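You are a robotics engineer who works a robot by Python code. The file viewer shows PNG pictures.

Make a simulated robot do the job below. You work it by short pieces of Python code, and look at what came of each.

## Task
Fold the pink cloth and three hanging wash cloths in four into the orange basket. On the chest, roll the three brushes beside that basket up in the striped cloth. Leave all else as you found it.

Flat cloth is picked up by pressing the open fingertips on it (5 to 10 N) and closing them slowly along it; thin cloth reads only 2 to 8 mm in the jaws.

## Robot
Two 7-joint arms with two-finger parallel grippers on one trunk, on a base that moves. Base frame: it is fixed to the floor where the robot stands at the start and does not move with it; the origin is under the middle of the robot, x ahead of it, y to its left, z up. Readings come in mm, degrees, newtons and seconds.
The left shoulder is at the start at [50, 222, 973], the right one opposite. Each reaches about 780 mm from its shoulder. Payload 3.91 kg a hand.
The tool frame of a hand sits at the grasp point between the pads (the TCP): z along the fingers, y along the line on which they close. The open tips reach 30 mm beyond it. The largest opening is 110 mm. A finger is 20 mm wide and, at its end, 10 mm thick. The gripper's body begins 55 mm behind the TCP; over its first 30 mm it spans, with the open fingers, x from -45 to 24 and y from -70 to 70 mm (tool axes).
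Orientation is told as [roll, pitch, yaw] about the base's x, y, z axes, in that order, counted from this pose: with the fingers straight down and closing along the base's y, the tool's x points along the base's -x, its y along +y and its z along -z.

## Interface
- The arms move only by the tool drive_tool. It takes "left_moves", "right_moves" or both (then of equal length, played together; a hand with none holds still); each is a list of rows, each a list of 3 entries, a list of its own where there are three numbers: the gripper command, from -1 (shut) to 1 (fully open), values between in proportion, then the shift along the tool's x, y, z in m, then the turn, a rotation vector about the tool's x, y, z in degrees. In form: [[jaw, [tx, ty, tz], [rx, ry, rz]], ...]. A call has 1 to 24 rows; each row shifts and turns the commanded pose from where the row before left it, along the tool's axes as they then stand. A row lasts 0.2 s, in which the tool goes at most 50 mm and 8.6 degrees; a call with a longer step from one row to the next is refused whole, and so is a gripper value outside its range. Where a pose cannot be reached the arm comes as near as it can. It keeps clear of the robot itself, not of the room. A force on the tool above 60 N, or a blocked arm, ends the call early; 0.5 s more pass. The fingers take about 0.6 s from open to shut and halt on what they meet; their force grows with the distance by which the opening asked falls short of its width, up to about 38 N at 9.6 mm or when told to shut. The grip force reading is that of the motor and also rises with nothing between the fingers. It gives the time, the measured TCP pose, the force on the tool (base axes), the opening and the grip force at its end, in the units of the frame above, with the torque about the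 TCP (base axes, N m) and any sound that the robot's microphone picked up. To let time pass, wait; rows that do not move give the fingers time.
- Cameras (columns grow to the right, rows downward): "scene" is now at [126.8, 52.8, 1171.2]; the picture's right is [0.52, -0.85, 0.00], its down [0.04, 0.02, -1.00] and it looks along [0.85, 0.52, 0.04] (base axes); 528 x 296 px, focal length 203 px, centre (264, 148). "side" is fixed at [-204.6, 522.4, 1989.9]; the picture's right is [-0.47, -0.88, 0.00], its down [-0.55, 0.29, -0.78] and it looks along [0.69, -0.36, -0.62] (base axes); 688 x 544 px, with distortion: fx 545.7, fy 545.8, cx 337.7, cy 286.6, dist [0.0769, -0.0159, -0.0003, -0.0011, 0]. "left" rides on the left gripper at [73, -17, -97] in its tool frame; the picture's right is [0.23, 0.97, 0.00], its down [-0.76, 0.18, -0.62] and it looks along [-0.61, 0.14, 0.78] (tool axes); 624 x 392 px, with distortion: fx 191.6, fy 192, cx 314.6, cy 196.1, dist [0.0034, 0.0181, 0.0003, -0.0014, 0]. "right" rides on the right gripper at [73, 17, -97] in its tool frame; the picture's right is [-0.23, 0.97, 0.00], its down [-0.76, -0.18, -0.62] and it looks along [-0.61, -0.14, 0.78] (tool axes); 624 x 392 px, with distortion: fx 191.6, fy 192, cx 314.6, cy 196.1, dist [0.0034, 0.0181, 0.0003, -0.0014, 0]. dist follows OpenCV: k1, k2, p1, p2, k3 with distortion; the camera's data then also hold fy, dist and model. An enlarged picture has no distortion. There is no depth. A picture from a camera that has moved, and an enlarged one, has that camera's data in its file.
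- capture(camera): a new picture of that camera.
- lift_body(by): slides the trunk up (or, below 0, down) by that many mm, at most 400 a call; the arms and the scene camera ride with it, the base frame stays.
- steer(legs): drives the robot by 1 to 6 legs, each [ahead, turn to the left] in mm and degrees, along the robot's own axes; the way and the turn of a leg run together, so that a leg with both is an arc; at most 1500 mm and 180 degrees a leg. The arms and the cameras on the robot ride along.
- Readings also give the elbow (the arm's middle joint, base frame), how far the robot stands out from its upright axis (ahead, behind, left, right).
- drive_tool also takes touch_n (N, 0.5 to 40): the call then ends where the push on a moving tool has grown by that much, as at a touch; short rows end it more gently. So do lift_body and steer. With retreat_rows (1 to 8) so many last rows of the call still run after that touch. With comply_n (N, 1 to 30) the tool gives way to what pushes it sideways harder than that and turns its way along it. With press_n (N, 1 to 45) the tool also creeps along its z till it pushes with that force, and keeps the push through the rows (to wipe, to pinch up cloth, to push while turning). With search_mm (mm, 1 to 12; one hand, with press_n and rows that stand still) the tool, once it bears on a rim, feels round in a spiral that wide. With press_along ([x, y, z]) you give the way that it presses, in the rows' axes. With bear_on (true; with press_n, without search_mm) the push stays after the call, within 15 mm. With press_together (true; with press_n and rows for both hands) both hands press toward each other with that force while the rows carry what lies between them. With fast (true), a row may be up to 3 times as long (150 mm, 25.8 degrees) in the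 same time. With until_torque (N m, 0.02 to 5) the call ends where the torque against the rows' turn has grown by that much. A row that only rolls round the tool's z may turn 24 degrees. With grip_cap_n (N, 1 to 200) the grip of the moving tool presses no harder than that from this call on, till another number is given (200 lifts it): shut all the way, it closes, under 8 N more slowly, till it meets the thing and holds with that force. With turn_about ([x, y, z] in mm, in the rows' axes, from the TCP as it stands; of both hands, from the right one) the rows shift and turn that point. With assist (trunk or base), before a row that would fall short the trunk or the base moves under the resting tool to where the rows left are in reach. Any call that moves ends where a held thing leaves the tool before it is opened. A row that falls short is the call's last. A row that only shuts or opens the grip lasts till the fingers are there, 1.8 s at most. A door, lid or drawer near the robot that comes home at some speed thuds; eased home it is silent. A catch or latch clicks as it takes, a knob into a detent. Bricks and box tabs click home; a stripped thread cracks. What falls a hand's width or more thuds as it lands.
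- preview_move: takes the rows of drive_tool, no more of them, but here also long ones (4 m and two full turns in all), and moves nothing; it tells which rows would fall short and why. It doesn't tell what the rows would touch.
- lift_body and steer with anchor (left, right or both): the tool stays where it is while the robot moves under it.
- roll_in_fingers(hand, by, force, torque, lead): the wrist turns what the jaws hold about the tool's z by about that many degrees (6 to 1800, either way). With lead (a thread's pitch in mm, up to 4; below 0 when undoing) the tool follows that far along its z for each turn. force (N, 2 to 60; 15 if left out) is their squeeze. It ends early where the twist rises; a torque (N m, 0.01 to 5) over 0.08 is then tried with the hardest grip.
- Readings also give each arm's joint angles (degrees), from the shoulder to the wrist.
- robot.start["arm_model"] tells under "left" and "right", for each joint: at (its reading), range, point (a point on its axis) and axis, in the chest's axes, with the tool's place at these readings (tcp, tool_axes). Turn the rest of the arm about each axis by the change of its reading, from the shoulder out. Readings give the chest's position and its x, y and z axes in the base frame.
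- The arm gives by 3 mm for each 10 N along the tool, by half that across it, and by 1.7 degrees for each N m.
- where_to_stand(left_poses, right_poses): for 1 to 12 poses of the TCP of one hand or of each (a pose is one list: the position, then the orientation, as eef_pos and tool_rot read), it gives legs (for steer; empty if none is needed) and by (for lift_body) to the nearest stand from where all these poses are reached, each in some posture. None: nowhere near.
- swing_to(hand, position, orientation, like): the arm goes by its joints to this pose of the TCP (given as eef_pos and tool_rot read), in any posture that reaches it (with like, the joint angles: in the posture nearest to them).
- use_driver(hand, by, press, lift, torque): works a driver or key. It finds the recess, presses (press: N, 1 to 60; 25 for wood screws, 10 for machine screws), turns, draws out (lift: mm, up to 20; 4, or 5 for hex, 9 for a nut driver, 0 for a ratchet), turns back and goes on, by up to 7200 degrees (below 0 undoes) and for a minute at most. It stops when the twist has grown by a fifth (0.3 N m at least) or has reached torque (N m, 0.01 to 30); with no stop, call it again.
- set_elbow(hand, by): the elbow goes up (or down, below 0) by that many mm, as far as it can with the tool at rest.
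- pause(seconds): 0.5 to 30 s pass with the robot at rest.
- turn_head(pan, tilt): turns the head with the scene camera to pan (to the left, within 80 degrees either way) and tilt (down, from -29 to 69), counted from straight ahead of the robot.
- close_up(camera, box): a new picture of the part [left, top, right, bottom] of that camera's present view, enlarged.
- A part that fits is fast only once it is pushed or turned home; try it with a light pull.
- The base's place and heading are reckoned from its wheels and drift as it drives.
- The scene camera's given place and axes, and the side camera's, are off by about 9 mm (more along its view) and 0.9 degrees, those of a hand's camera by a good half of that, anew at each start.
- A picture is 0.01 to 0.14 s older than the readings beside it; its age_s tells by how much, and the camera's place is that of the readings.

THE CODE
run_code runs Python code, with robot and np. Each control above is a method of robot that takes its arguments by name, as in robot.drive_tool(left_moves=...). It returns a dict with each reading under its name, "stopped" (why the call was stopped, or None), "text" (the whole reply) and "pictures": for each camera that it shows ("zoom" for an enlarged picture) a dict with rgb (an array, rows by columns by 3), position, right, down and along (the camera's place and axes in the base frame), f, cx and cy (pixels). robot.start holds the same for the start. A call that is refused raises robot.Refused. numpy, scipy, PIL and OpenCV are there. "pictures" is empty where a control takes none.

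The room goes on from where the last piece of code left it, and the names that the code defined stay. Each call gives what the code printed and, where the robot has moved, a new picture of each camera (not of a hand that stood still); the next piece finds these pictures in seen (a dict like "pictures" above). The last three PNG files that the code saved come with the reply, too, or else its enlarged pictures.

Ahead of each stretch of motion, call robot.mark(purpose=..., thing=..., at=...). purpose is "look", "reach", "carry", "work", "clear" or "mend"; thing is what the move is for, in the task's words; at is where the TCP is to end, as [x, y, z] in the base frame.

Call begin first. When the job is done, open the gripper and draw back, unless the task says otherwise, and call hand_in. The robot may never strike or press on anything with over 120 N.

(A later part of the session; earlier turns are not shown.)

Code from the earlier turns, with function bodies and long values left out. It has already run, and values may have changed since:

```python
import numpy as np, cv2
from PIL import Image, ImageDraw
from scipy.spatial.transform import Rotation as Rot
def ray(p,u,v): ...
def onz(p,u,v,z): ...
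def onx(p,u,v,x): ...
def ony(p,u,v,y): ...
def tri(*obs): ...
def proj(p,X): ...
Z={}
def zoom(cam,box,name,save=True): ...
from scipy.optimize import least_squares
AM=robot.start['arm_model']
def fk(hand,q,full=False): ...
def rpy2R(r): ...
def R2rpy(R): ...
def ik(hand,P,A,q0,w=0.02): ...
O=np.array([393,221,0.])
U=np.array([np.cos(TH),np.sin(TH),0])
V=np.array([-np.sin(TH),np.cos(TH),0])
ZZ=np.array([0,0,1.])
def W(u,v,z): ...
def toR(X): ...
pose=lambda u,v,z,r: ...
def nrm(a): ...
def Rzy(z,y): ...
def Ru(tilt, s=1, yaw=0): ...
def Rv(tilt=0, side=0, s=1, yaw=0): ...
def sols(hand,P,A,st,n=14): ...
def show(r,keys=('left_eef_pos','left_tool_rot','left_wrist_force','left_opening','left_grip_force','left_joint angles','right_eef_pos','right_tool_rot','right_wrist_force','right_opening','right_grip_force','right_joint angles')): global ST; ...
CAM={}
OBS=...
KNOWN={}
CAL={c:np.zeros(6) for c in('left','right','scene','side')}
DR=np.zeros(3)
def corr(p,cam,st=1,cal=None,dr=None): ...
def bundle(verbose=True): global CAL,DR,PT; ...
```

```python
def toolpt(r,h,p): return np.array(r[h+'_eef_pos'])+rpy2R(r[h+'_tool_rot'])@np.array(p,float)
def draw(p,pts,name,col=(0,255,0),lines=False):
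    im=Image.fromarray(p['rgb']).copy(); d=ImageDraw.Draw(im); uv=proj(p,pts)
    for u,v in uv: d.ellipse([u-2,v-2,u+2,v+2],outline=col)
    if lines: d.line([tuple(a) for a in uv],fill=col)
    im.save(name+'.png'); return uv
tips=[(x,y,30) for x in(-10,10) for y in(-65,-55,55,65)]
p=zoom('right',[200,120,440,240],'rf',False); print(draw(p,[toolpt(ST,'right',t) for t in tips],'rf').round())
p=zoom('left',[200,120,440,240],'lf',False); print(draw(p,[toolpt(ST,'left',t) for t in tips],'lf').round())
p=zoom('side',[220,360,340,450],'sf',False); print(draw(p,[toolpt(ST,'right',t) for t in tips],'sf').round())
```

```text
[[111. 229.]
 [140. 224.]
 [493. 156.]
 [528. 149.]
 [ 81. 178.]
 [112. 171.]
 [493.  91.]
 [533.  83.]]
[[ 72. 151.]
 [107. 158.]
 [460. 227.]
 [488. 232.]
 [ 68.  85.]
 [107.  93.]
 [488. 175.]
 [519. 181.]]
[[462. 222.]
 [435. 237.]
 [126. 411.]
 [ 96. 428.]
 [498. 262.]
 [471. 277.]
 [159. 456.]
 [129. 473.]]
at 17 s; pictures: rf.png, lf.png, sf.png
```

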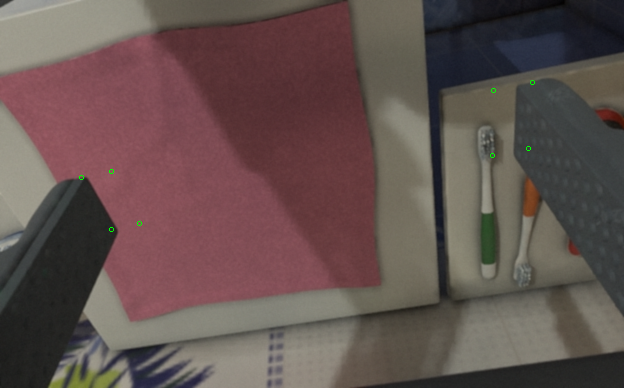

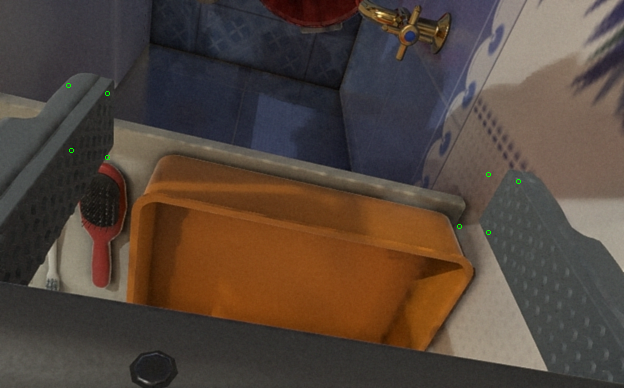

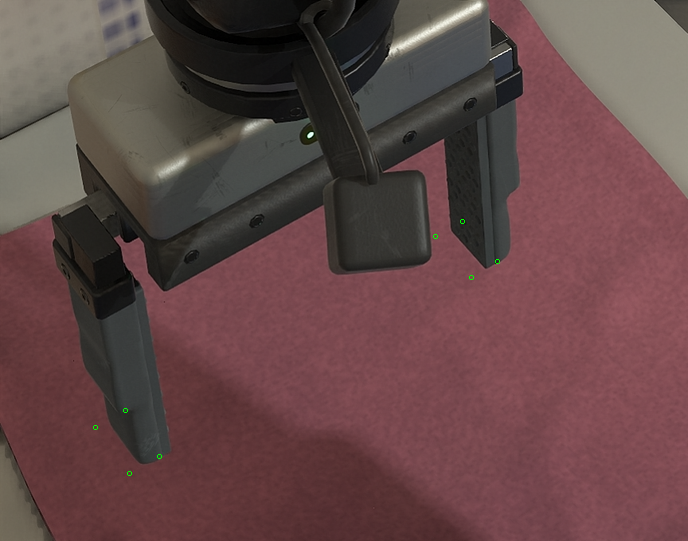

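```python
CAM.update(rf=('right',1),lf=('left',1),sf=('side',1))
def known(n,X,obs,s=0.7): OBS[n]=obs; KNOWN[n]=(np.array(X,float),np.ones(3)*s)
known('R+-',toolpt(ST,'right',(10,-55,30)),[('rf',86,177),('sf',487,268)])
known('R--',toolpt(ST,'right',(-10,-55,30)),[('rf',118,230),('sf',451,229)])
known('R++',toolpt(ST,'right',(10,55,30)),[('rf',517,86),('sf',170,452)])
known('R-+',toolpt(ST,'right',(-10,55,30)),[('rf',515,152)])
known('L+-',toolpt(ST,'left',(10,-55,30)),[('lf',112,78)])
known('L--',toolpt(ST,'left',(-10,-55,30)),[('lf',114,146)])
known('L++',toolpt(ST,'left',(10,55,30)),[('lf',511,170)])
known('L-+',toolpt(ST,'left',(-10,55,30)),[('lf',481,220)])
LEVEL=[(['pFL','pFR','pNL','pNR','cFL','cFR'],[3,3,3,3,0,0],1.0),(['hR','hL'],[0,0],.5),(['shRF','shRB'],[0,0],1.5),(['railTR','railTL','mountTR'],[0,0,0],1.5)]
ZK={'drain':(0,3)}
def bundle(verbose=True):
    global CAL,DR,PT
    names=list(OBS); cams=list(CAL); idx={n:i for i,n in enumerate(names)}
    X0=[KNOWN[n][0] if n in KNOWN else tri(*[(corr(Z[k],*CAM[k]),u,v) for k,u,v in OBS[n]])[0] for n in names]
    x0=np.r_[np.concatenate([CAL[c] for c in cams]),DR,np.ravel(X0)]
    keys=sorted({k for n in names for k,_,_ in OBS[n]})
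    def f(x):
        cal={c:x[6*i:6*i+6] for i,c in enumerate(cams)}; dr=x[24:27]; X=x[27:].reshape(-1,3); res=[]
        P={k:corr(Z[k],*CAM[k],cal=cal,dr=dr) for k in keys}
        for n,Xn in zip(names,X):
            for k,u,v in OBS[n]:
                p=P[k]; d=Xn-p['position']; zc=d@p['along']
                res+=[(p['f']*(d@p['right'])/zc+p['cx']-u)/1.5,(p['f']*(d@p['down'])/zc+p['cy']-v)/1.5]
        for n,Xn in zip(names,X):
            if n in KNOWN: res+=list((Xn-KNOWN[n][0])/KNOWN[n][1])
            if n in ZK: res.append((Xn[2]-ZK[n][0])/ZK[n][1])
        for ns,off,sg in LEVEL:
            z=np.array([X[idx[n]][2] for n in ns])-off; res+=list((z-z.mean())/sg)
        for c in cams:
            s=0.55 if c in('left','right') else 1
            res+=list(cal[c]/(s*np.array([6,6,18,.55,.55,.55])))
        res+=list(dr/np.array([15,15,2]))
        return np.array(res)
    s=least_squares(f,x0,loss='soft_l1',f_scale=1.5,max_nfev=40)
    CAL={c:s.x[6*i:6*i+6] for i,c in enumerate(cams)}; DR=s.x[24:27]; PT=dict(zip(names,s.x[27:].reshape(-1,3)))
    if verbose:
        for c in cams: print(c,CAL[c].round(2))
        print('drift',DR.round(2)); i=0
        for n in names:
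            m=2*len(OBS[n]); print(n,toR(PT[n]).round(1).tolist(),(np.linalg.norm(s.fun[i:i+m].reshape(-1,2),axis=1)*1.5).round(1), (PT[n]-KNOWN[n][0]).round(1) if n in KNOWN else ''); i+=m
bundle()
```

```text
left [-3.62  2.05  6.66  0.12 -0.15 -0.47]
right [ 0.67 -2.55 14.63  0.02  0.09  0.05]
scene [ 1.02  4.07  1.89  0.64 -0.24  0.65]
side [-1.47 -2.49  0.03 -0.28 -0.1   0.26]
drift [ 0.03 -5.98  0.62]
pFL [344.7, 146.7, 922.5] [0.7 0.5 0.8 1.2] 
pFR [343.6, -156.4, 923.0] [1.4 0.6 2.2 0. ] 
pNL [41.3, 152.6, 922.0] [1.7 1.3 1.1 0.6 1.4] 
pNR [41.2, -149.3, 922.8] [1.5 2.  0.7 2.4] 
cFL [391.4, 211.5, 919.0] [1.2 1.7 0.9] 
cFR [393.1, -204.3, 919.7] [1.  0.1 1.7] 
cNL [-0.6, 209.3, 904.0] [1.3 1.1 0.9] 
cNR [0.7, -210.5, 915.7] [0.2 0.2] 
hR [8.7, -66.5, 792.8] [0.5 0.1 1.8 0.6 1.3] 
hL [6.7, 62.2, 792.9] [1.6 0.5 1.4 1.5] 
shRF [134.9, 222.7, 916.0] [0.6 2.9 3.7 0.9 1.4] 
shRB [391.9, 224.8, 916.4] [0.5 0.7 0.4] 
gEnd [356.6, 265.7, 922.3] [0.3 0.3 0.7] 
gHead [174.4, 259.4, 922.4] [0.7 1.3 1. ] 
oHead [370.3, 301.0, 927.2] [0.9 2.9 1.6] 
hbEnd [341.0, 355.7, 923.5] [0.7 0.7 1.2] 
stBL [316.3, 369.2, 1104.7] [1.1 2.1 3.8] 
stBR [305.1, 131.3, 1111.3] [0.5 0.6] 
teBL [309.2, 59.2, 1143.8] [0.3 0.3] 
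yBL [307.5, 368.3, 1373.6] [0.1 0.3 0.5] 
yBR [307.1, 113.0, 1362.9] [0.5 0.7] 
bBL [301.3, 53.3, 1367.1] [0.5 0.6] 
bBR [302.9, -199.1, 1372.5] [0.4 0.3] 
railTR [318.9, -249.2, 1497.0] [0.6 0.5] 
railLL [312.4, 410.5, 1269.7] [0.9 1.3 0.8] 
railTL [314.7, 414.4, 1497.6] [0.5 1.4] 
mountTR [397.0, -240.2, 1497.3] [0.7 0.6] 
drain [200.6, 315.2, 0.0] [0.3 0.3] 
R+- [-4.5, 64.5, 1217.5] [1. 1.] [ 0.3 -0.6  0.3]
R-- [14.8, 65.1, 1217.2] [1.  0.6] [-0.3 -0.6  0. ]
R++ [-6.7, 176.0, 1217.0] [0.9 1.5] [ 0.4  0.9 -0.2]
R-+ [11.9, 176.4, 1217.1] [1.1] [-0.9  0.7 -0.1]
L+- [-52.8, 442.1, 1217.4] [0.5] [ 0.2 -0.4  0.2]
L-- [-33.0, 443.0, 1217.1] [0.1] [-0.1  0.1 -0.1]
L++ [-54.9, 552.5, 1217.4] [0.7] [0.6 0.1 0.2]
L-+ [-35.9, 553.0, 1217.0] [0.7] [-0.5  0.  -0.2]
at 17 s; pictures: none, as the robot has not moved
```

```python
from scipy.spatial.transform import Slerp
RW=np.stack([U,V,ZZ],1)   # room -> base
def C(k): return corr(Z[k],*CAM[k]) if k in CAM else None
def pose_of(h,r=None):
    r=ST if r is None else r
    return toR(r[h+'_eef_pos']), RW.T@rpy2R(r[h+'_tool_rot'])
JAW={'left':1.0,'right':1.0}
def j(mm): return float(np.clip(mm/55.-1,-1,1))
def plan(segs,step=42,ang=7.5,start=None):
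    """segs: list of dict(left=(P,R,jaw),right=..., n=rows or None). Returns absolute pose lists."""
    hands=[h for h in('left','right') if any(h in s for s in segs)]
    cur={h:(*(pose_of(h) if start is None else start[h][:2]),JAW[h]) for h in hands}
    out={h:[cur[h]] for h in hands}
    for s in segs:
        tg={}
        for h in hands:
            t=s.get(h,(None,None,None)); t=tuple(t)+(None,)*(3-len(t))
            tg[h]=(cur[h][0] if t[0] is None else np.array(t[0],float),cur[h][1] if t[1] is None else t[1],cur[h][2] if t[2] is None else t[2])
        n=max(max(np.linalg.norm(tg[h][0]-cur[h][0])/s.get('step',step),np.degrees(Rot.from_matrix(tg[h][1]@cur[h][1].T).magnitude())/ang) for h in hands)
        n=max(int(np.ceil(n-1e-6)),s.get('n',1))
        for h in hands:
            rv=Rot.from_matrix(tg[h][1]@cur[h][1].T).as_rotvec()
            for i in range(1,n+1):
                a=i/n; out[h].append((cur[h][0]*(1-a)+tg[h][0]*a,Rot.from_rotvec(rv*a).as_matrix()@cur[h][1],cur[h][2]*(1-a)+tg[h][2]*a if not s.get('snap') else tg[h][2]))
        cur=tg
    return out
def rows_of(ps):
    rows=[]
    for (p0,A0,_),(p1,A1,jw) in zip(ps[:-1],ps[1:]):
        rows.append([float(jw),(A0.T@(p1-p0)/1000).tolist(),np.degrees(Rot.from_matrix(A0.T@A1).as_rotvec()).tolist()])
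    return rows
def chest_frame(r=None):
    r=ST if r is None else r
    return toR(r['chest position']), RW.T@np.array(r['chest axes']).T
def links(h,q,cf=None):
    c,Ac=chest_frame() if cf is None else cf
    P,A,pts=fk(h,q,True); return c+Ac@P, Ac@A, (Ac@pts.T).T+c
def sim(out,q0=None,cf=None,every=0):
    c,Ac=chest_frame() if cf is None else cf; res={}
    for h,ps in out.items():
        q=np.array(ST[h+'_joint angles'] if q0 is None else q0[h],float); lo,hi=np.array(AM[h]['range']).T; qs=[]; worst=0
        for i,(P,A,_) in enumerate(ps[1:]):
            qn=q+0.15*(np.clip(q,lo+25,hi-25)-q)
            q,e=ik(h,Ac.T@(P-c),Ac.T@A,qn); qs.append(q); worst=max(worst,e)
            if every and i%every==0: print(h,i,P.round(),q.round().astype(int),round(e,1),'elbow',links(h,q,cf)[2][3].round())
        qs=np.array(qs); res[h]=qs
        print(h,'rows',len(qs),'worst err',round(worst,1),'min margin',np.minimum(qs-lo,hi-qs).min(0).round().astype(int),'end',qs[-1].round().astype(int))
    return res
def prev(out):
    r=robot.preview_move(**{h+'_moves':rows_of(ps)[:24] for h,ps in out.items()}); print('PREVIEW',r['text']); return r
def run(out,quiet=False,**kw):
    rows={h:rows_of(ps) for h,ps in out.items()}; n=len(next(iter(rows.values())))
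    for i in range(0,n,24):
        r=robot.drive_tool(**{h+'_moves':rw[i:i+24] for h,rw in rows.items()},**kw)
        for h in rows: JAW[h]=rows[h][i:i+24][-1][0]
        if r['stopped']: break
    global ST; ST=r
    if not quiet: show(r)
    ex=[l for l in r['text'].split('\n') if not any(l.startswith(k) for k in('clock','left_','right_','trunk','robot x','stands','chest','head'))]
    if ex: print(ex)
    for h,ps in out.items():
        e=np.linalg.norm(pose_of(h)[0]-ps[-1][0])
        if e>3: print('  !!',h,'off target by',(pose_of(h)[0]-ps[-1][0]).round(1))
    return r
def go(segs,**kw):
    pk={k:kw.pop(k) for k in('step','ang') if k in kw}
    return run(plan(segs,**pk),**kw)
def ortho(p,z,name=None,ur=(-30,420),vr=(-240,260),sc=1.6,grid=True):
    vs=np.arange(vr[1],vr[0],-1/sc); us=np.arange(ur[1],ur[0],-1/sc)
    vv,uu=np.meshgrid(vs,us); X=O+uu[...,None]*U+vv[...,None]*V+z*ZZ
    uv=proj(p,X.reshape(-1,3)).reshape(*uu.shape,2).astype(np.float32)
    im=cv2.remap(p['rgb'],uv[...,0],uv[...,1],cv2.INTER_LINEAR)
    im[(X-p['position'])@p['along']<1]=0
    if name:
        I=Image.fromarray(im); d=ImageDraw.Draw(I,'RGBA')
        if grid:
            for u in range(int(np.ceil(ur[0]/50))*50,ur[1],50): y=(ur[1]-u)*sc; d.line([0,y,im.shape[1],y],fill=(0,255,255,70)); d.text((2,y-11),str(u),fill=(255,255,0))
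            for v in range(int(np.ceil(vr[0]/50))*50,vr[1],50): x=(vr[1]-v)*sc; d.line([x,0,x,im.shape[0]],fill=(0,255,255,70)); d.text((x+2,2),str(v),fill=(255,255,0))
        I.save(name+'.png')
    return im
ortho(C('r1'),922,'o1'); ortho(C('s1'),922,'o2')
print(chest_frame())
c,Ac=chest_frame()
qt,e=ik('right',Ac.T@(np.array([90,-128,1090])-c),Ac.T@Ru(0,-1),np.array([80,42,-95,95,80,-80,-44.])); print(qt.round(),e)
q0=np.array(ST['right_joint angles'])
for a in np.linspace(0,1,8):
    P,A,pts=links('right',q0*(1-a)+qt*a); print(P.round(),A[:,2].round(2),pts[3].round())
```

```text
(array([-333.46935369,   71.92885477, 1220.2       ]), array([[ 0.99977634, -0.02284981,  0.        ],
       [ 0.02284981,  0.99977634,  0.        ],
       [ 0.        ,  0.        ,  1.        ]]))
[ 96.  51. -86. 109.  96. -97. -31.] 0.00402825913000482
[   4.  120. 1247.] [-0. -0. -1.] [ -35. -162. 1392.]
[ -34.  184. 1275.] [-0.34  0.53 -0.78] [ -26. -194. 1372.]
[ -14.  218. 1352.] [-0.35  0.89 -0.28] [ -21. -226. 1350.]
[  75.  200. 1406.] [0.03 0.99 0.12] [ -22. -257. 1327.]
[ 185.  134. 1381.] [0.54 0.84 0.11] [ -27. -286. 1304.]
[ 240.   43. 1278.] [ 0.79  0.54 -0.29] [ -38. -314. 1282.]
[ 201.  -49. 1158.] [ 0.57  0.24 -0.79] [ -53. -340. 1261.]
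[  90. -128. 1090.] [ 0.  0. -1.] [ -72. -364. 1242.]
at 17 s; pictures: o1.png, o2.png
```

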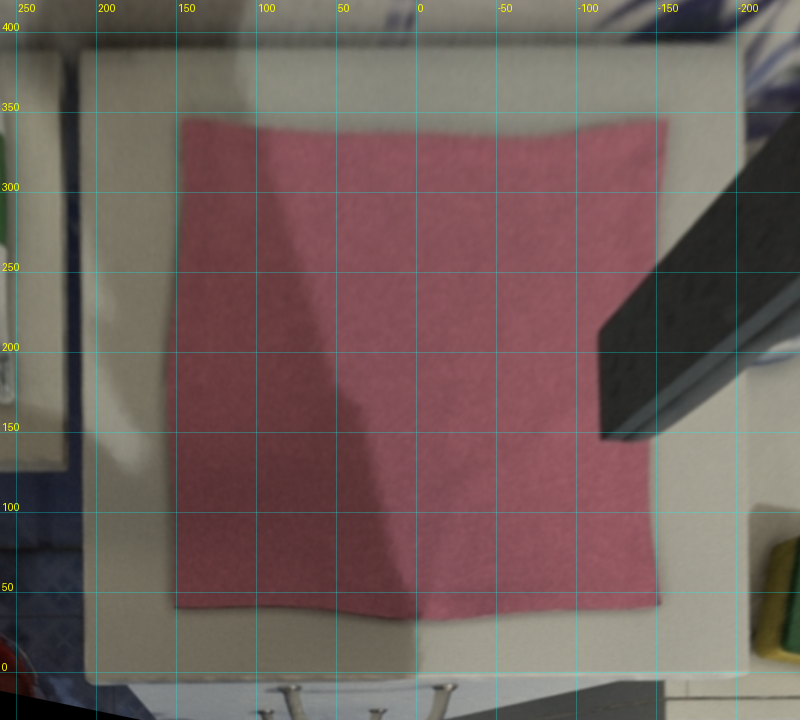

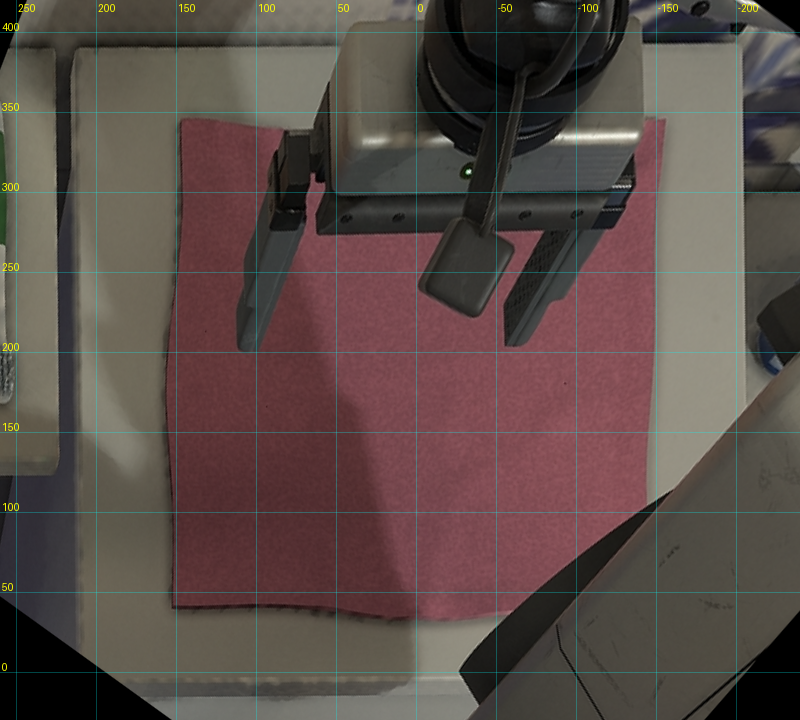

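```python
def path(h,s):
    if h=='right': vs=(-124,-180,135)
    else: vs=(135,35,345)
    return [{h:((191,vs[0],1000),Ru(0,s))},{h:((191,vs[0],950),Ru(0,s))},{h:((230,vs[0],1110),Ru(25,s))},{h:((100,vs[0],950),Ru(40,s))},{h:((150,vs[1],1150),Ru(70,s))},{h:((300,vs[1],1262),Ru(90,s))},{h:((150,vs[1],1300),Ru(90,s))},{h:((100,vs[0],950),Ru(40,s))},{h:((200,vs[2],1450),Ru(90,s))},{h:((300,vs[2],1497),Ru(90,s))},{h:((300,vs[1],1497),Ru(90,s))}]
for h,s in(('right',1),('right',-1),('left',1)):
    print(h,s); sim(plan(path(h,s)),every=8)
print('right flipped'); sim(plan(path('right',-1),start={'right':(np.array([90,-128,1090.]),Ru(0,-1))}),q0={'right':qt},every=8);
```

```text
right 1
right 0 [  18.  102. 1228.] [124  11 -91  92 -56  94 -91] 0.0 elbow [ -33. -181. 1386.]
right 8 [ 133.  -49. 1076.] [ 113   31 -113   95  -71   78  -59] 0.0 elbow [ -30. -281. 1318.]
right 16 [ 210. -124. 1030.] [ 110   37 -120   88  -83   64  -41] 0.0 elbow [ -38. -309. 1294.]
right 24 [ 108. -133.  983.] [ 101   57 -127  132 -155   65   10] 0.0 elbow [ -96. -384. 1241.]
right 32 [ 240. -180. 1217.] [  78   63  -71  119 -164   58  -17] 1.6 elbow [-124. -403. 1196.]
right 40 [ 139. -168. 1222.] [  63   70  -51  141 -158   74  -20] 0.0 elbow [-161. -420. 1178.]
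right 48 [ 107. -106.  986.] [  49   54  -68  132 -157   83  -16] 0.0 elbow [-124. -375. 1102.]
right 56 [ 164.   43. 1271.] [  89   19  -66  116 -157  105  -18] 0.0 elbow [  10. -224. 1223.]
right 64 [ 300.  135. 1497.] [ 117   -8  -72   46 -155   66  -31] 0.0 elbow [ -23.  -81. 1359.]
right 72 [ 300. -180. 1497.] [ 113   42  -69   79 -137   57  -47] 0.0 elbow [ -60. -328. 1317.]
right rows 73 worst err 9.9 min margin [46 15 19  2  0  9 81] end [ 113   42  -69   79 -137   57  -47]
right -1
right 0 [  20.  100. 1227.] [ 122   11  -89   92  -58   96 -105] 0.0 elbow [ -27. -182. 1378.]
right 8 [ 144.  -63. 1062.] [  98   36  -95  101  -90   89 -172] 38.3 elbow [ -24. -301. 1254.]
right 16 [ 220. -124. 1070.] [ 131   28 -147  109 -110   41 -172] 64.8 elbow [ -61. -274. 1382.]
right 24 [ 117. -143. 1017.] [ 120   51 -145  135 -158   61 -158] 0.0 elbow [ -96. -370. 1304.]
right 32 [ 270. -180. 1240.] [ 124   56 -124  111 -164   50 -172] 9.4 elbow [-117. -383. 1312.]
right 40 [ 133. -161. 1183.] [ 142   64 -142  142 -159   64 -168] 0.0 elbow [-172. -408. 1323.]
right 48 [ 114.  -87. 1021.] [ 114   41 -134  133 -147   67 -157] 0.0 elbow [ -56. -330. 1303.]
right 56 [ 171.   61. 1307.] [ 137   16 -112  111 -127   76 -165] 0.0 elbow [ -75. -211. 1430.]
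right 64 [ 300.   96. 1497.] [ 152  -12 -147   61 -104   35 -172] 12.4 elbow [-128.  -75. 1467.]
right rows 72 worst err 90.3 min margin [13  5  0  2  0 16  0] end [ 157   30 -147   82 -135   25 -172]
left 1
left 0 [ -26.  470. 1228.] [ 10 125   5 109 128 -93  11] 0.0 elbow [-306.  538. 1393.]
left 8 [ 119.  247. 1076.] [-57 147  53  99 116 -71 -11] 0.0 elbow [ -69.  449. 1351.]
left 16 [ 210.  135. 1030.] [-66 147  59 101  94 -47 -26] 78.8 elbow [ -51.  448. 1316.]
left 24 [108. 118. 983.] [-66 147  49 128  38 -50  23] 71.7 elbow [ -51.  450. 1313.]
left 32 [ 240.   35. 1217.] [-66 147  72 114  21 -52  10] 103.1 elbow [ -52.  447. 1320.]
left 40 [ 139.   57. 1222.] [-66 147  79 129  28 -72  11] 71.8 elbow [ -53.  446. 1322.]
left 48 [107. 150. 986.] [-66 147  48 128  39 -53  23] 49.5 elbow [ -51.  450. 1313.]
left 56 [ 164.  270. 1271.] [-41 129  59 128  45 -63   1] 0.0 elbow [-156.  520. 1365.]
left 64 [ 300.  345. 1497.] [-40 141  64  75  60 -36 -31] 0.0 elbow [-130.  473. 1400.]
left 72 [ 300.   35. 1497.] [-59 147  90  94  34 -39 -15] 138.5 elbow [ -69.  446. 1356.]
left rows 73 worst err 138.5 min margin [  0   0  57  12  35  22 139] end [-59 147  90  94  34 -39 -15]
right flipped
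right 0 [ 115. -127. 1068.] [ 94  48 -88 103  93 -94 -34] 0.0 elbow [ -62. -354. 1235.]
right 8 [ 220. -124. 1070.] [ 93  43 -89  91  78 -81 -40] 0.0 elbow [ -42. -331. 1234.]
right 16 [ 117. -143. 1017.] [ 78  65 -97 135  23 -71  -5] 0.0 elbow [-133. -408. 1188.]
right 24 [ 270. -180. 1240.] [ 91  61 -85 112  12 -53 -10] 0.0 elbow [-110. -395. 1225.]
right 32 [ 133. -161. 1183.] [ 91  73 -86 142  22 -72  -9] 0.0 elbow [-165. -425. 1223.]
right 40 [ 114.  -87. 1021.] [ 79  53 -95 133  29 -81  -1] 0.0 elbow [ -80. -369. 1182.]
right 48 [ 171.   61. 1307.] [107  20 -81 111  34 -97  -6] 0.0 elbow [  -4. -224. 1309.]
right 56 [ 300.   96. 1497.] [120   1 -79  56  32 -66 -27] 0.0 elbow [ -21. -128. 1370.]
right rows 64 worst err 0.0 min margin [ 50  15  47   2  71  17 126] end [116  43 -75  79  45 -55 -45]
at 17 s; pictures: none, as the robot has not moved
```

```python
def ikr(h,P,A,q0): 
    c,Ac=chest_frame(); return ik(h,Ac.T@(np.array(P,float)-c),Ac.T@A,np.array(q0,float))
def swing_check(h,P,A,like):
    qt,e=ikr(h,P,A,like); q0=np.array(ST[h+'_joint angles']); print(h,qt.round(),round(e,1))
    for a in np.linspace(0,1,9):
        p,a_,pts=links(h,q0*(1-a)+qt*a); print('  tip',(p+30*a_[:,2]).round(),'wrist',pts[5].round(),'elbow',pts[3].round())
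    return qt
qr=swing_check('right',(50,-124,1040),Ru(0,-1),[80,42,-90,105,85,-95,-35])
ql=swing_check('left',(110,135,1040),Ru(0,1),[85,15,-95,90,80,-95,-20])
```

```text
right [ 86.  55. -83. 120.  90. -94. -24.] 0.0
  tip [   4.  120. 1217.] wrist [   4.  120. 1437.] elbow [ -35. -162. 1392.]
  tip [ -44.  187. 1235.] wrist [  27.   87. 1418.] elbow [ -24. -193. 1369.]
  tip [ -48.  231. 1302.] wrist [  45.   55. 1395.] elbow [ -17. -223. 1344.]
  tip [  14.  237. 1366.] wrist [  58.   22. 1369.] elbow [ -16. -252. 1318.]
  tip [ 115.  202. 1375.] wrist [  67.  -10. 1341.] elbow [ -20. -281. 1292.]
  tip [ 204.  134. 1308.] wrist [  70.  -41. 1313.] elbow [ -30. -308. 1267.]
  tip [ 228.   49. 1190.] wrist [  68.  -70. 1284.] elbow [ -45. -333. 1244.]
  tip [ 168.  -40. 1073.] wrist [  62.  -98. 1256.] elbow [ -64. -356. 1224.]
  tip [  50. -124. 1010.] wrist [  50. -124. 1230.] elbow [ -87. -377. 1208.]
left [ 88.  23. -86.  94.  88. -94. -20.] 0.0
  tip [ -44.  498. 1217.] wrist [ -44.  498. 1437.] elbow [-326.  540. 1387.]
  tip [ -36.  514. 1168.] wrist [ -43.  550. 1385.] elbow [-325.  572. 1325.]
  tip [ -14.  503. 1114.] wrist [ -22.  569. 1324.] elbow [-303.  590. 1263.]
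  tip [  17.  464. 1068.] wrist [  17.  552. 1269.] elbow [-263.  592. 1211.]
  tip [  50.  404. 1034.] wrist [  63.  501. 1231.] elbow [-209.  579. 1173.]
  tip [  77.  332. 1015.] wrist [ 104.  424. 1213.] elbow [-149.  551. 1155.]
  tip [  96.  258. 1007.] wrist [ 129.  330. 1213.] elbow [ -91.  509. 1157.]
  tip [ 105.  190. 1007.] wrist [ 131.  230. 1222.] elbow [ -42.  457. 1178.]
  tip [ 110.  135. 1010.] wrist [ 110.  135. 1230.] elbow [  -9.  398. 1212.]
at 17 s; pictures: none, as the robot has not moved
```

```python
def swing(h,P,A,like):
    r=robot.swing_to(hand=h,position=W(*P).tolist(),orientation=R2rpy(RW@A).tolist(),like=[float(a) for a in like]); show(r); return r
def mark(p,t,P): robot.mark(purpose=p,thing=t,at=W(*P).round(1).tolist())
mark('reach','pink cloth',(191,-124,960))
swing('right',(50,-124,1040),Ru(0,-1),qr)
mark('reach','pink cloth',(191,135,960))
swing('left',(110,135,1040),Ru(0,1),ql)
r=robot.turn_head(pan=0,tilt=33); ST=r
out=plan([dict(left=((191,135,975),Ru(0,1),j(66)),right=((190,-124,975),Ru(0,-1),j(66)))])
prev(out); run(out)
```

```text
stopped: None t 21.9
left room [ -44.2  497.8 1247.2] rot [0.0, 0.0, 9.0] F [-0.5, 0.2, 1.6] open 110.0 grip 0.1 q [17, 125, 0, 106, 127, -98, 13]
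right room [  49.7 -123.8 1040.2] rot [0.1, -0.2, 97.5] F [-0.3, -0.2, 0.9] open 110.0 grip 0.0 q [84, 55, -80, 120, 89, -95, -24]
stopped: None t 25.9
left room [ 110.1  134.5 1040.8] rot [-0.1, -0.1, -82.4] F [-1.1, -0.6, -0.6] open 110.0 grip 0.0 q [87, 22, -84, 94, 88, -95, -20]
right room [  49.8 -124.  1040.2] rot [0.0, -0.2, 97.6] F [0.1, 0.1, 0.3] open 110.0 grip 0.0 q [84, 55, -80, 120, 89, -96, -24]
PREVIEW every row is in reach
stopped: None t 28.8
left room [190.9 135.5 974.4] rot [0.1, -0.1, -82.3] F [-1.3, -2.0, -0.3] open 66.4 grip 0.0 q [81, 14, -87, 68, 82, -88, -37]
right room [ 189.9 -123.9  974.3] rot [0.0, 0.1, 97.6] F [0.0, -1.2, -0.9] open 65.7 grip 0.1 q [80, 38, -84, 81, 82, -88, -46]
["left joints allow a turn about the tool's z of: [130.0, -210.0]", "right joints allow a turn about the tool's z of: [220.0, -120.0]", 'stops so far: 1']
at 29 s; pictures: scene, right, left, side
```

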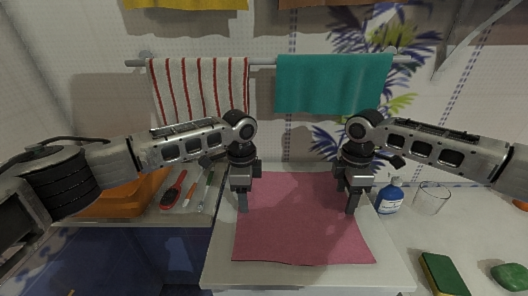

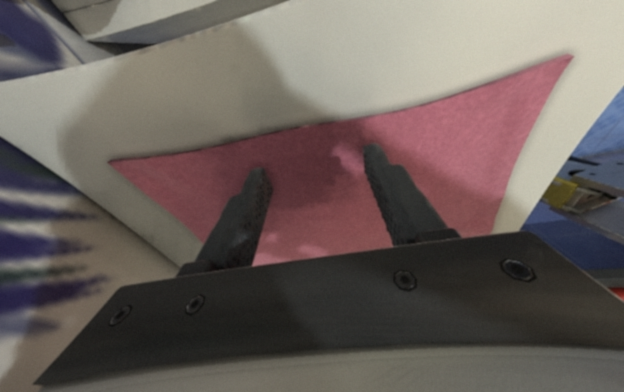

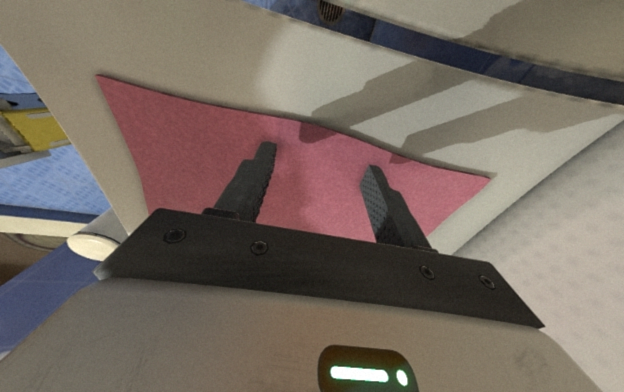

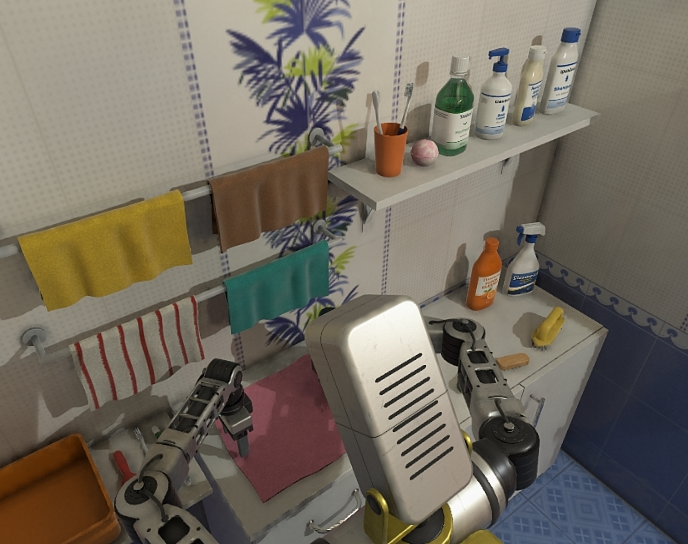

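```python
def cs(cam): return corr(seen[cam],cam)
def oz(p,u,v,z): return toR(onz(p,u,v,z)).round(1)
for z in(918,922,926):
    print(z,oz(cs('left'),97,75,z),oz(cs('left'),492,178,z),oz(cs('right'),108,161,z),oz(cs('right'),573,55,z))
def zm(cam,box,name,save=True):
    zoom(cam,box,name,save); CAM[name]=(cam,1); return C(name)
p=zm('scene',[190,150,430,290],'h2')
ortho(p,922,'o1')
```

```text
918 [ 38.7 149.  918. ] [351.  143.8 918. ] [ 351.3 -153.8  918. ] [  32.7 -146.8  918. ]
922 [ 42.3 150.4 922. ] [346.2 145.3 922. ] [ 346.3 -154.9  922. ] [  36.7 -148.1  922. ]
926 [ 45.8 151.8 926. ] [341.4 146.9 926. ] [ 341.3 -155.9  926. ] [  40.7 -149.3  926. ]
at 29 s; pictures: h2.png, o1.png
```

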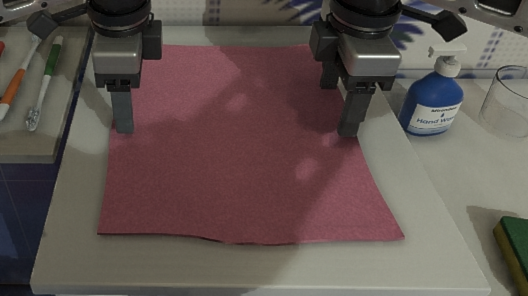

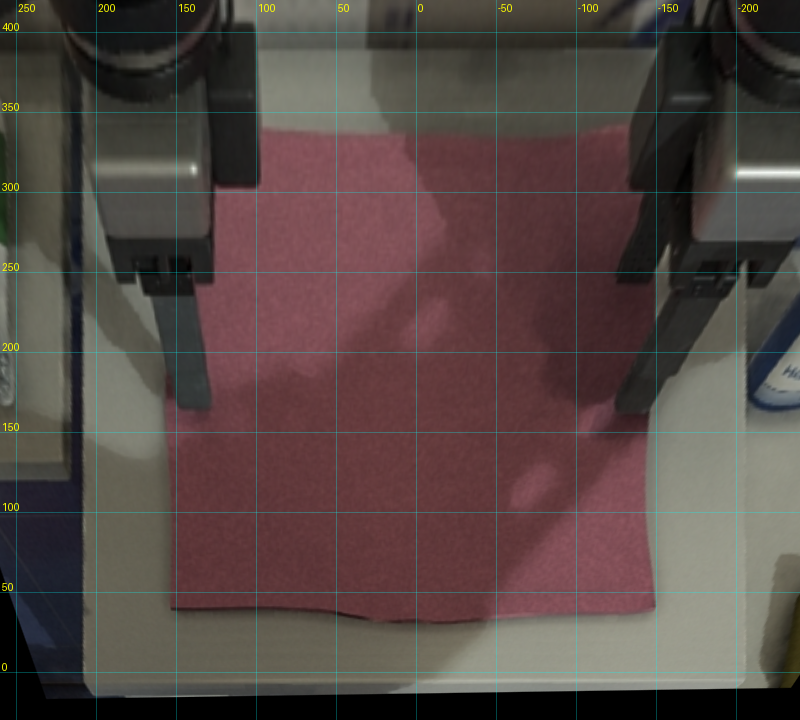

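```python
mark('reach','pink cloth',(191,135,950))
go([dict(left=((192,135,957),),right=((190.5,-124,957),))],quiet=True)
def pinch(hands,f=7,n=10,still=4,end=-1):
    mv={h+'_moves':[[JAW[h],[0,0,0],[0,0,0]]]*still+[[float(JAW[h]+(end-JAW[h])*(i+1)/n),[0,0,0],[0,0,0]] for i in range(n)]+[[end,[0,0,0],[0,0,0]]]*2 for h in hands}
    r=robot.drive_tool(**mv,press_n=f)
    for h in hands: JAW[h]=end
    show(r); print(r['text'].split('\n')[-3:]); return r
pinch(['left','right'])
p=zm('scene',[190,150,430,290],'h3')
```

```text
["left joints allow a turn about the tool's z of: [130.0, -210.0]", "right joints allow a turn about the tool's z of: [220.0, -120.0]", 'stops so far: 1']
stopped: None t 53.2
left room [191.9 134.8 953.7] rot [0.2, -0.1, -82.5] F [0.0, -1.6, 7.8] open 4.7 grip 38.2 q [79, 13, -87, 66, 80, -86, -38]
right room [ 190.7 -123.7  953.7] rot [-0.3, 0.1, 97.7] F [-0.4, 0.7, 6.5] open 4.9 grip 33.1 q [77, 37, -85, 79, 80, -86, -46]
['chest axes: [[0.9877, 0.1566, 0.0012], [-0.1566, 0.9877, -0.0002], [-0.0012, 0.0, 1.0]]', 'head pan, tilt: [0.0, 32.9]', 'stops so far: 1']
at 53 s; pictures: scene, right, left, side, h3.png
```

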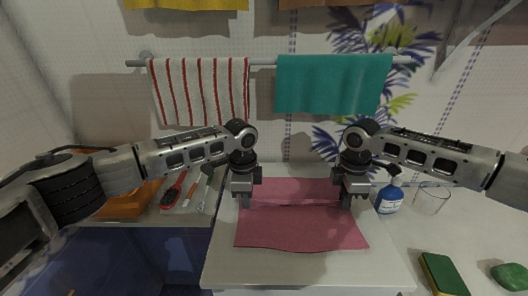

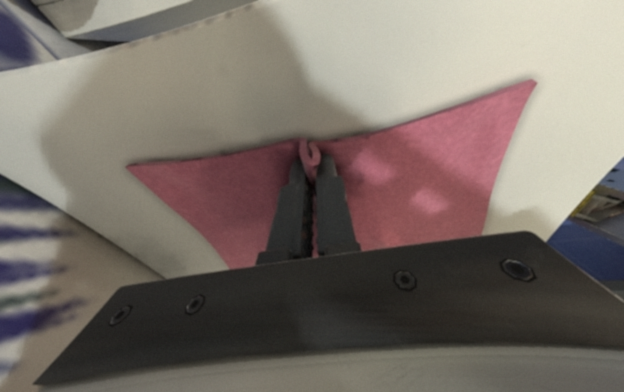

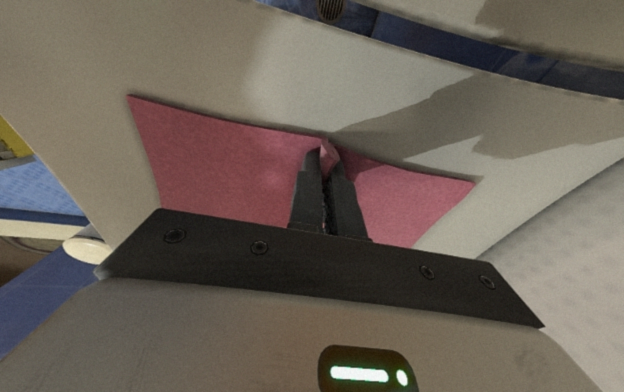

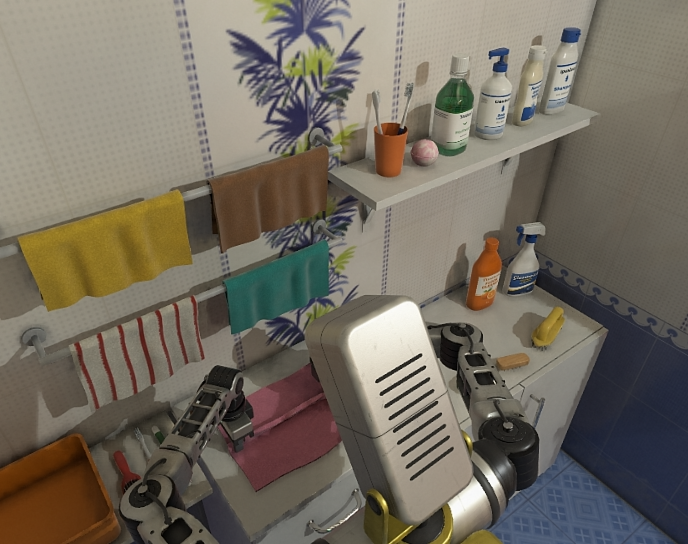

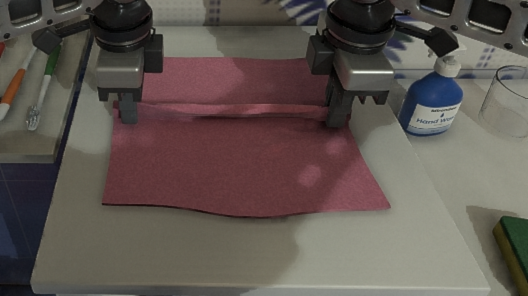

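```python
mark('work','pink cloth',(105,135,960))
out=plan([dict(left=((195,136,1020),Ru(5,1)),right=((194,-125,1020),Ru(5,-1)),step=30),dict(left=((222,136,1086),Ru(15,1)),right=((221,-125,1086),Ru(15,-1)),step=30)])
run(out)
p=zm('scene',[190,110,430,270],'h3')
```

```text
stopped: None t 54.9
left room [ 222.4  135.8 1083.5] rot [14.6, 0.3, -82.1] F [0.1, -2.2, 0.1] open 4.5 grip 37.9 q [91, 16, -82, 74, 77, -90, -34]
right room [ 221.4 -125.3 1081.6] rot [-14.5, -0.2, 97.8] F [-0.5, 1.2, 0.5] open 4.8 grip 33.0 q [90, 40, -80, 86, 78, -89, -44]
["left joints allow a turn about the tool's z of: [140.0, -210.0]", "right joints allow a turn about the tool's z of: [220.0, -130.0]", 'stops so far: 1']
  !! right off target by [ 0.4 -0.3 -4.4]
at 55 s; pictures: scene, right, left, side, h3.png
```

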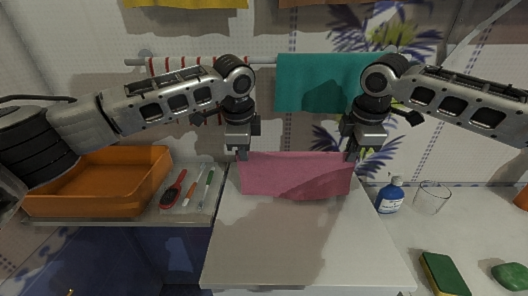

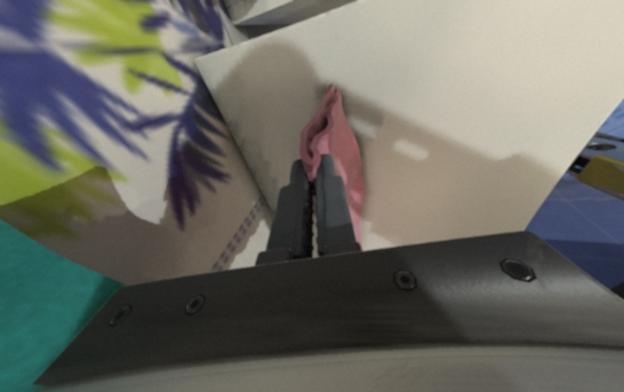

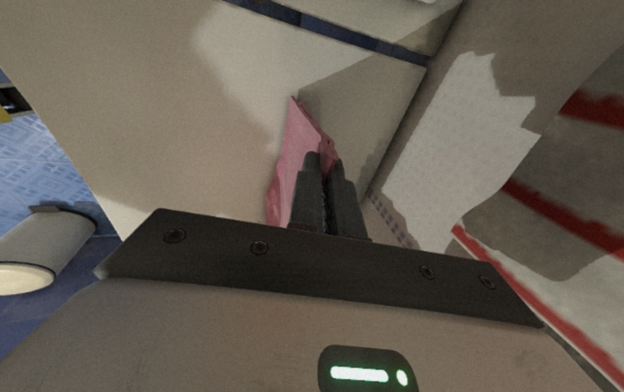

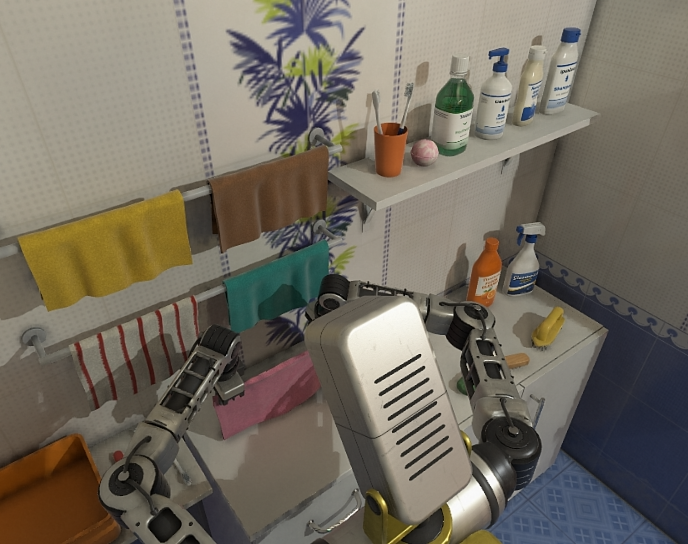

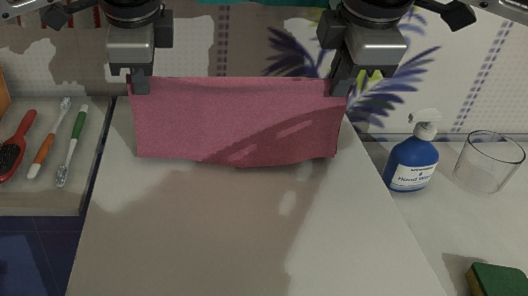

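```python
pb=zm('scene',[10,125,230,235],'hbask')
def tip(u,v,z,A,d=30): return (np.array([u,v,z],float)-d*A[:,2],A)
def lay_segs(vl,vr,pts,step=22):
    return [dict(left=tip(u,vl,z,Ru(t,1)),right=tip(u,vr,z,Ru(t,-1)),step=step) for u,z,t in pts]
out=plan(lay_segs(136,-125,[(205,1036,22),(165,1003,32),(128,968,41),(104,940,45)]))
sim(out); prev(out); run(out)
p=zm('scene',[190,150,430,290],'h3')
```

```text
left rows 10 worst err 0.0 min margin [ 80  42  45  20  91  25 144] end [  75   27 -102  124   23  -90   11]
right rows 10 worst err 0.0 min margin [ 82  67  54   9  89  29 133] end [ 65  62 -93 135  17 -75  -2]
PREVIEW every row is in reach
stopped: None t 58.9
left room [ 82.3 135.7 959.4] rot [45.2, -0.1, -82.5] F [1.4, -2.5, -0.1] open 4.7 grip 38.4 q [75, 27, -104, 124, 23, -90, 12]
right room [  82.3 -125.8  961. ] rot [-44.8, -0.1, 97.9] F [-0.3, 1.5, 1.8] open 4.8 grip 32.8 q [64, 62, -93, 135, 17, -75, -3]
["left joints allow a turn about the tool's z of: [230.0, -230.0]", "right joints allow a turn about the tool's z of: [260.0, -200.0]", 'stops so far: 1']
at 59 s; pictures: scene, right, left, side, hbask.png, h3.png
```

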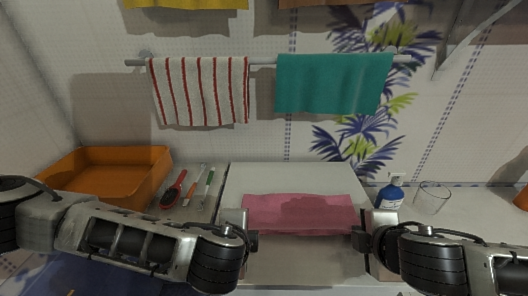

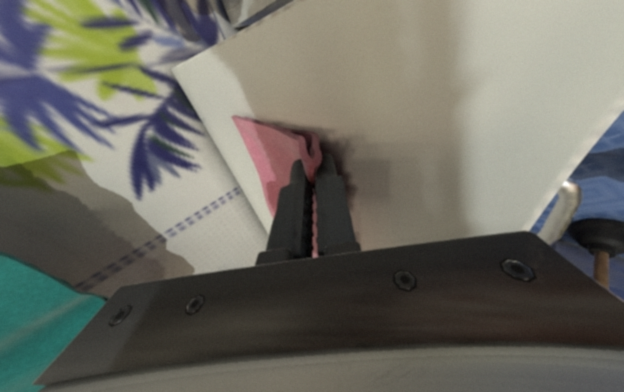

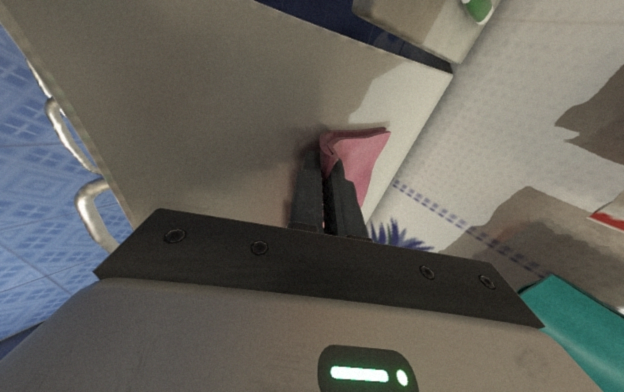

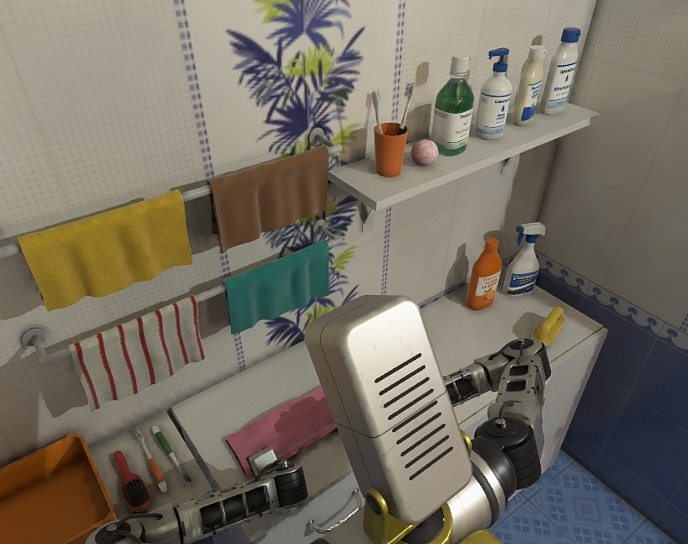

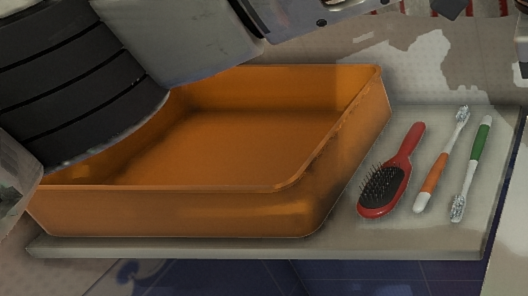

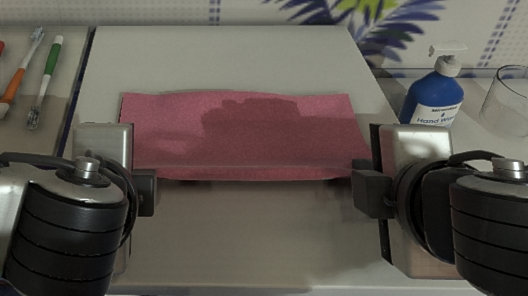

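```python
mark('clear','pink cloth',(70,135,1030))
def release_segs(vl,vr,u,z,t,jw=24):
    s=[dict(left=(None,None,j(jw)),right=(None,None,j(jw)),n=2)]
    s+=lay_segs(vl,vr,[(u-28,z+22,t-3)],step=20)
    return s
segs=release_segs(136,-125,104,940,45)+[dict(left=((70,136,1040),Ru(15,1),j(50)),right=((70,-150,1060),Ru(20,-1),j(50)))]
out=plan(segs); sim(out); prev(out); run(out)
p=zm('scene',[190,150,430,290],'h3'); ortho(p,926,'o1')
```

```text
left rows 8 worst err 0.0 min margin [ 86  50  43  14  92  20 159] end [ 84  27 -83 115  72 -95  -5]
right rows 8 worst err 0.0 min margin [ 87  81  54   2  91  27 148] end [ 83  64 -78 130  73 -88 -24]
PREVIEW every row is in reach
stopped: None t 61.5
left room [  71.1  136.  1040.8] rot [14.9, 0.1, -82.2] F [-1.8, -0.8, -0.8] open 50.3 grip 0.1 q [85, 27, -83, 115, 72, -95, -6]
right room [  69.8 -149.6 1060.1] rot [-20.6, 0.6, 97.7] F [0.5, 0.2, 1.5] open 49.7 grip 0.1 q [84, 64, -80, 130, 72, -88, -23]
["left joints allow a turn about the tool's z of: [170.0, -180.0]", "right joints allow a turn about the tool's z of: [200.0, -150.0]", 'stops so far: 1']
at 61 s; pictures: scene, right, left, side, h3.png, o1.png
```

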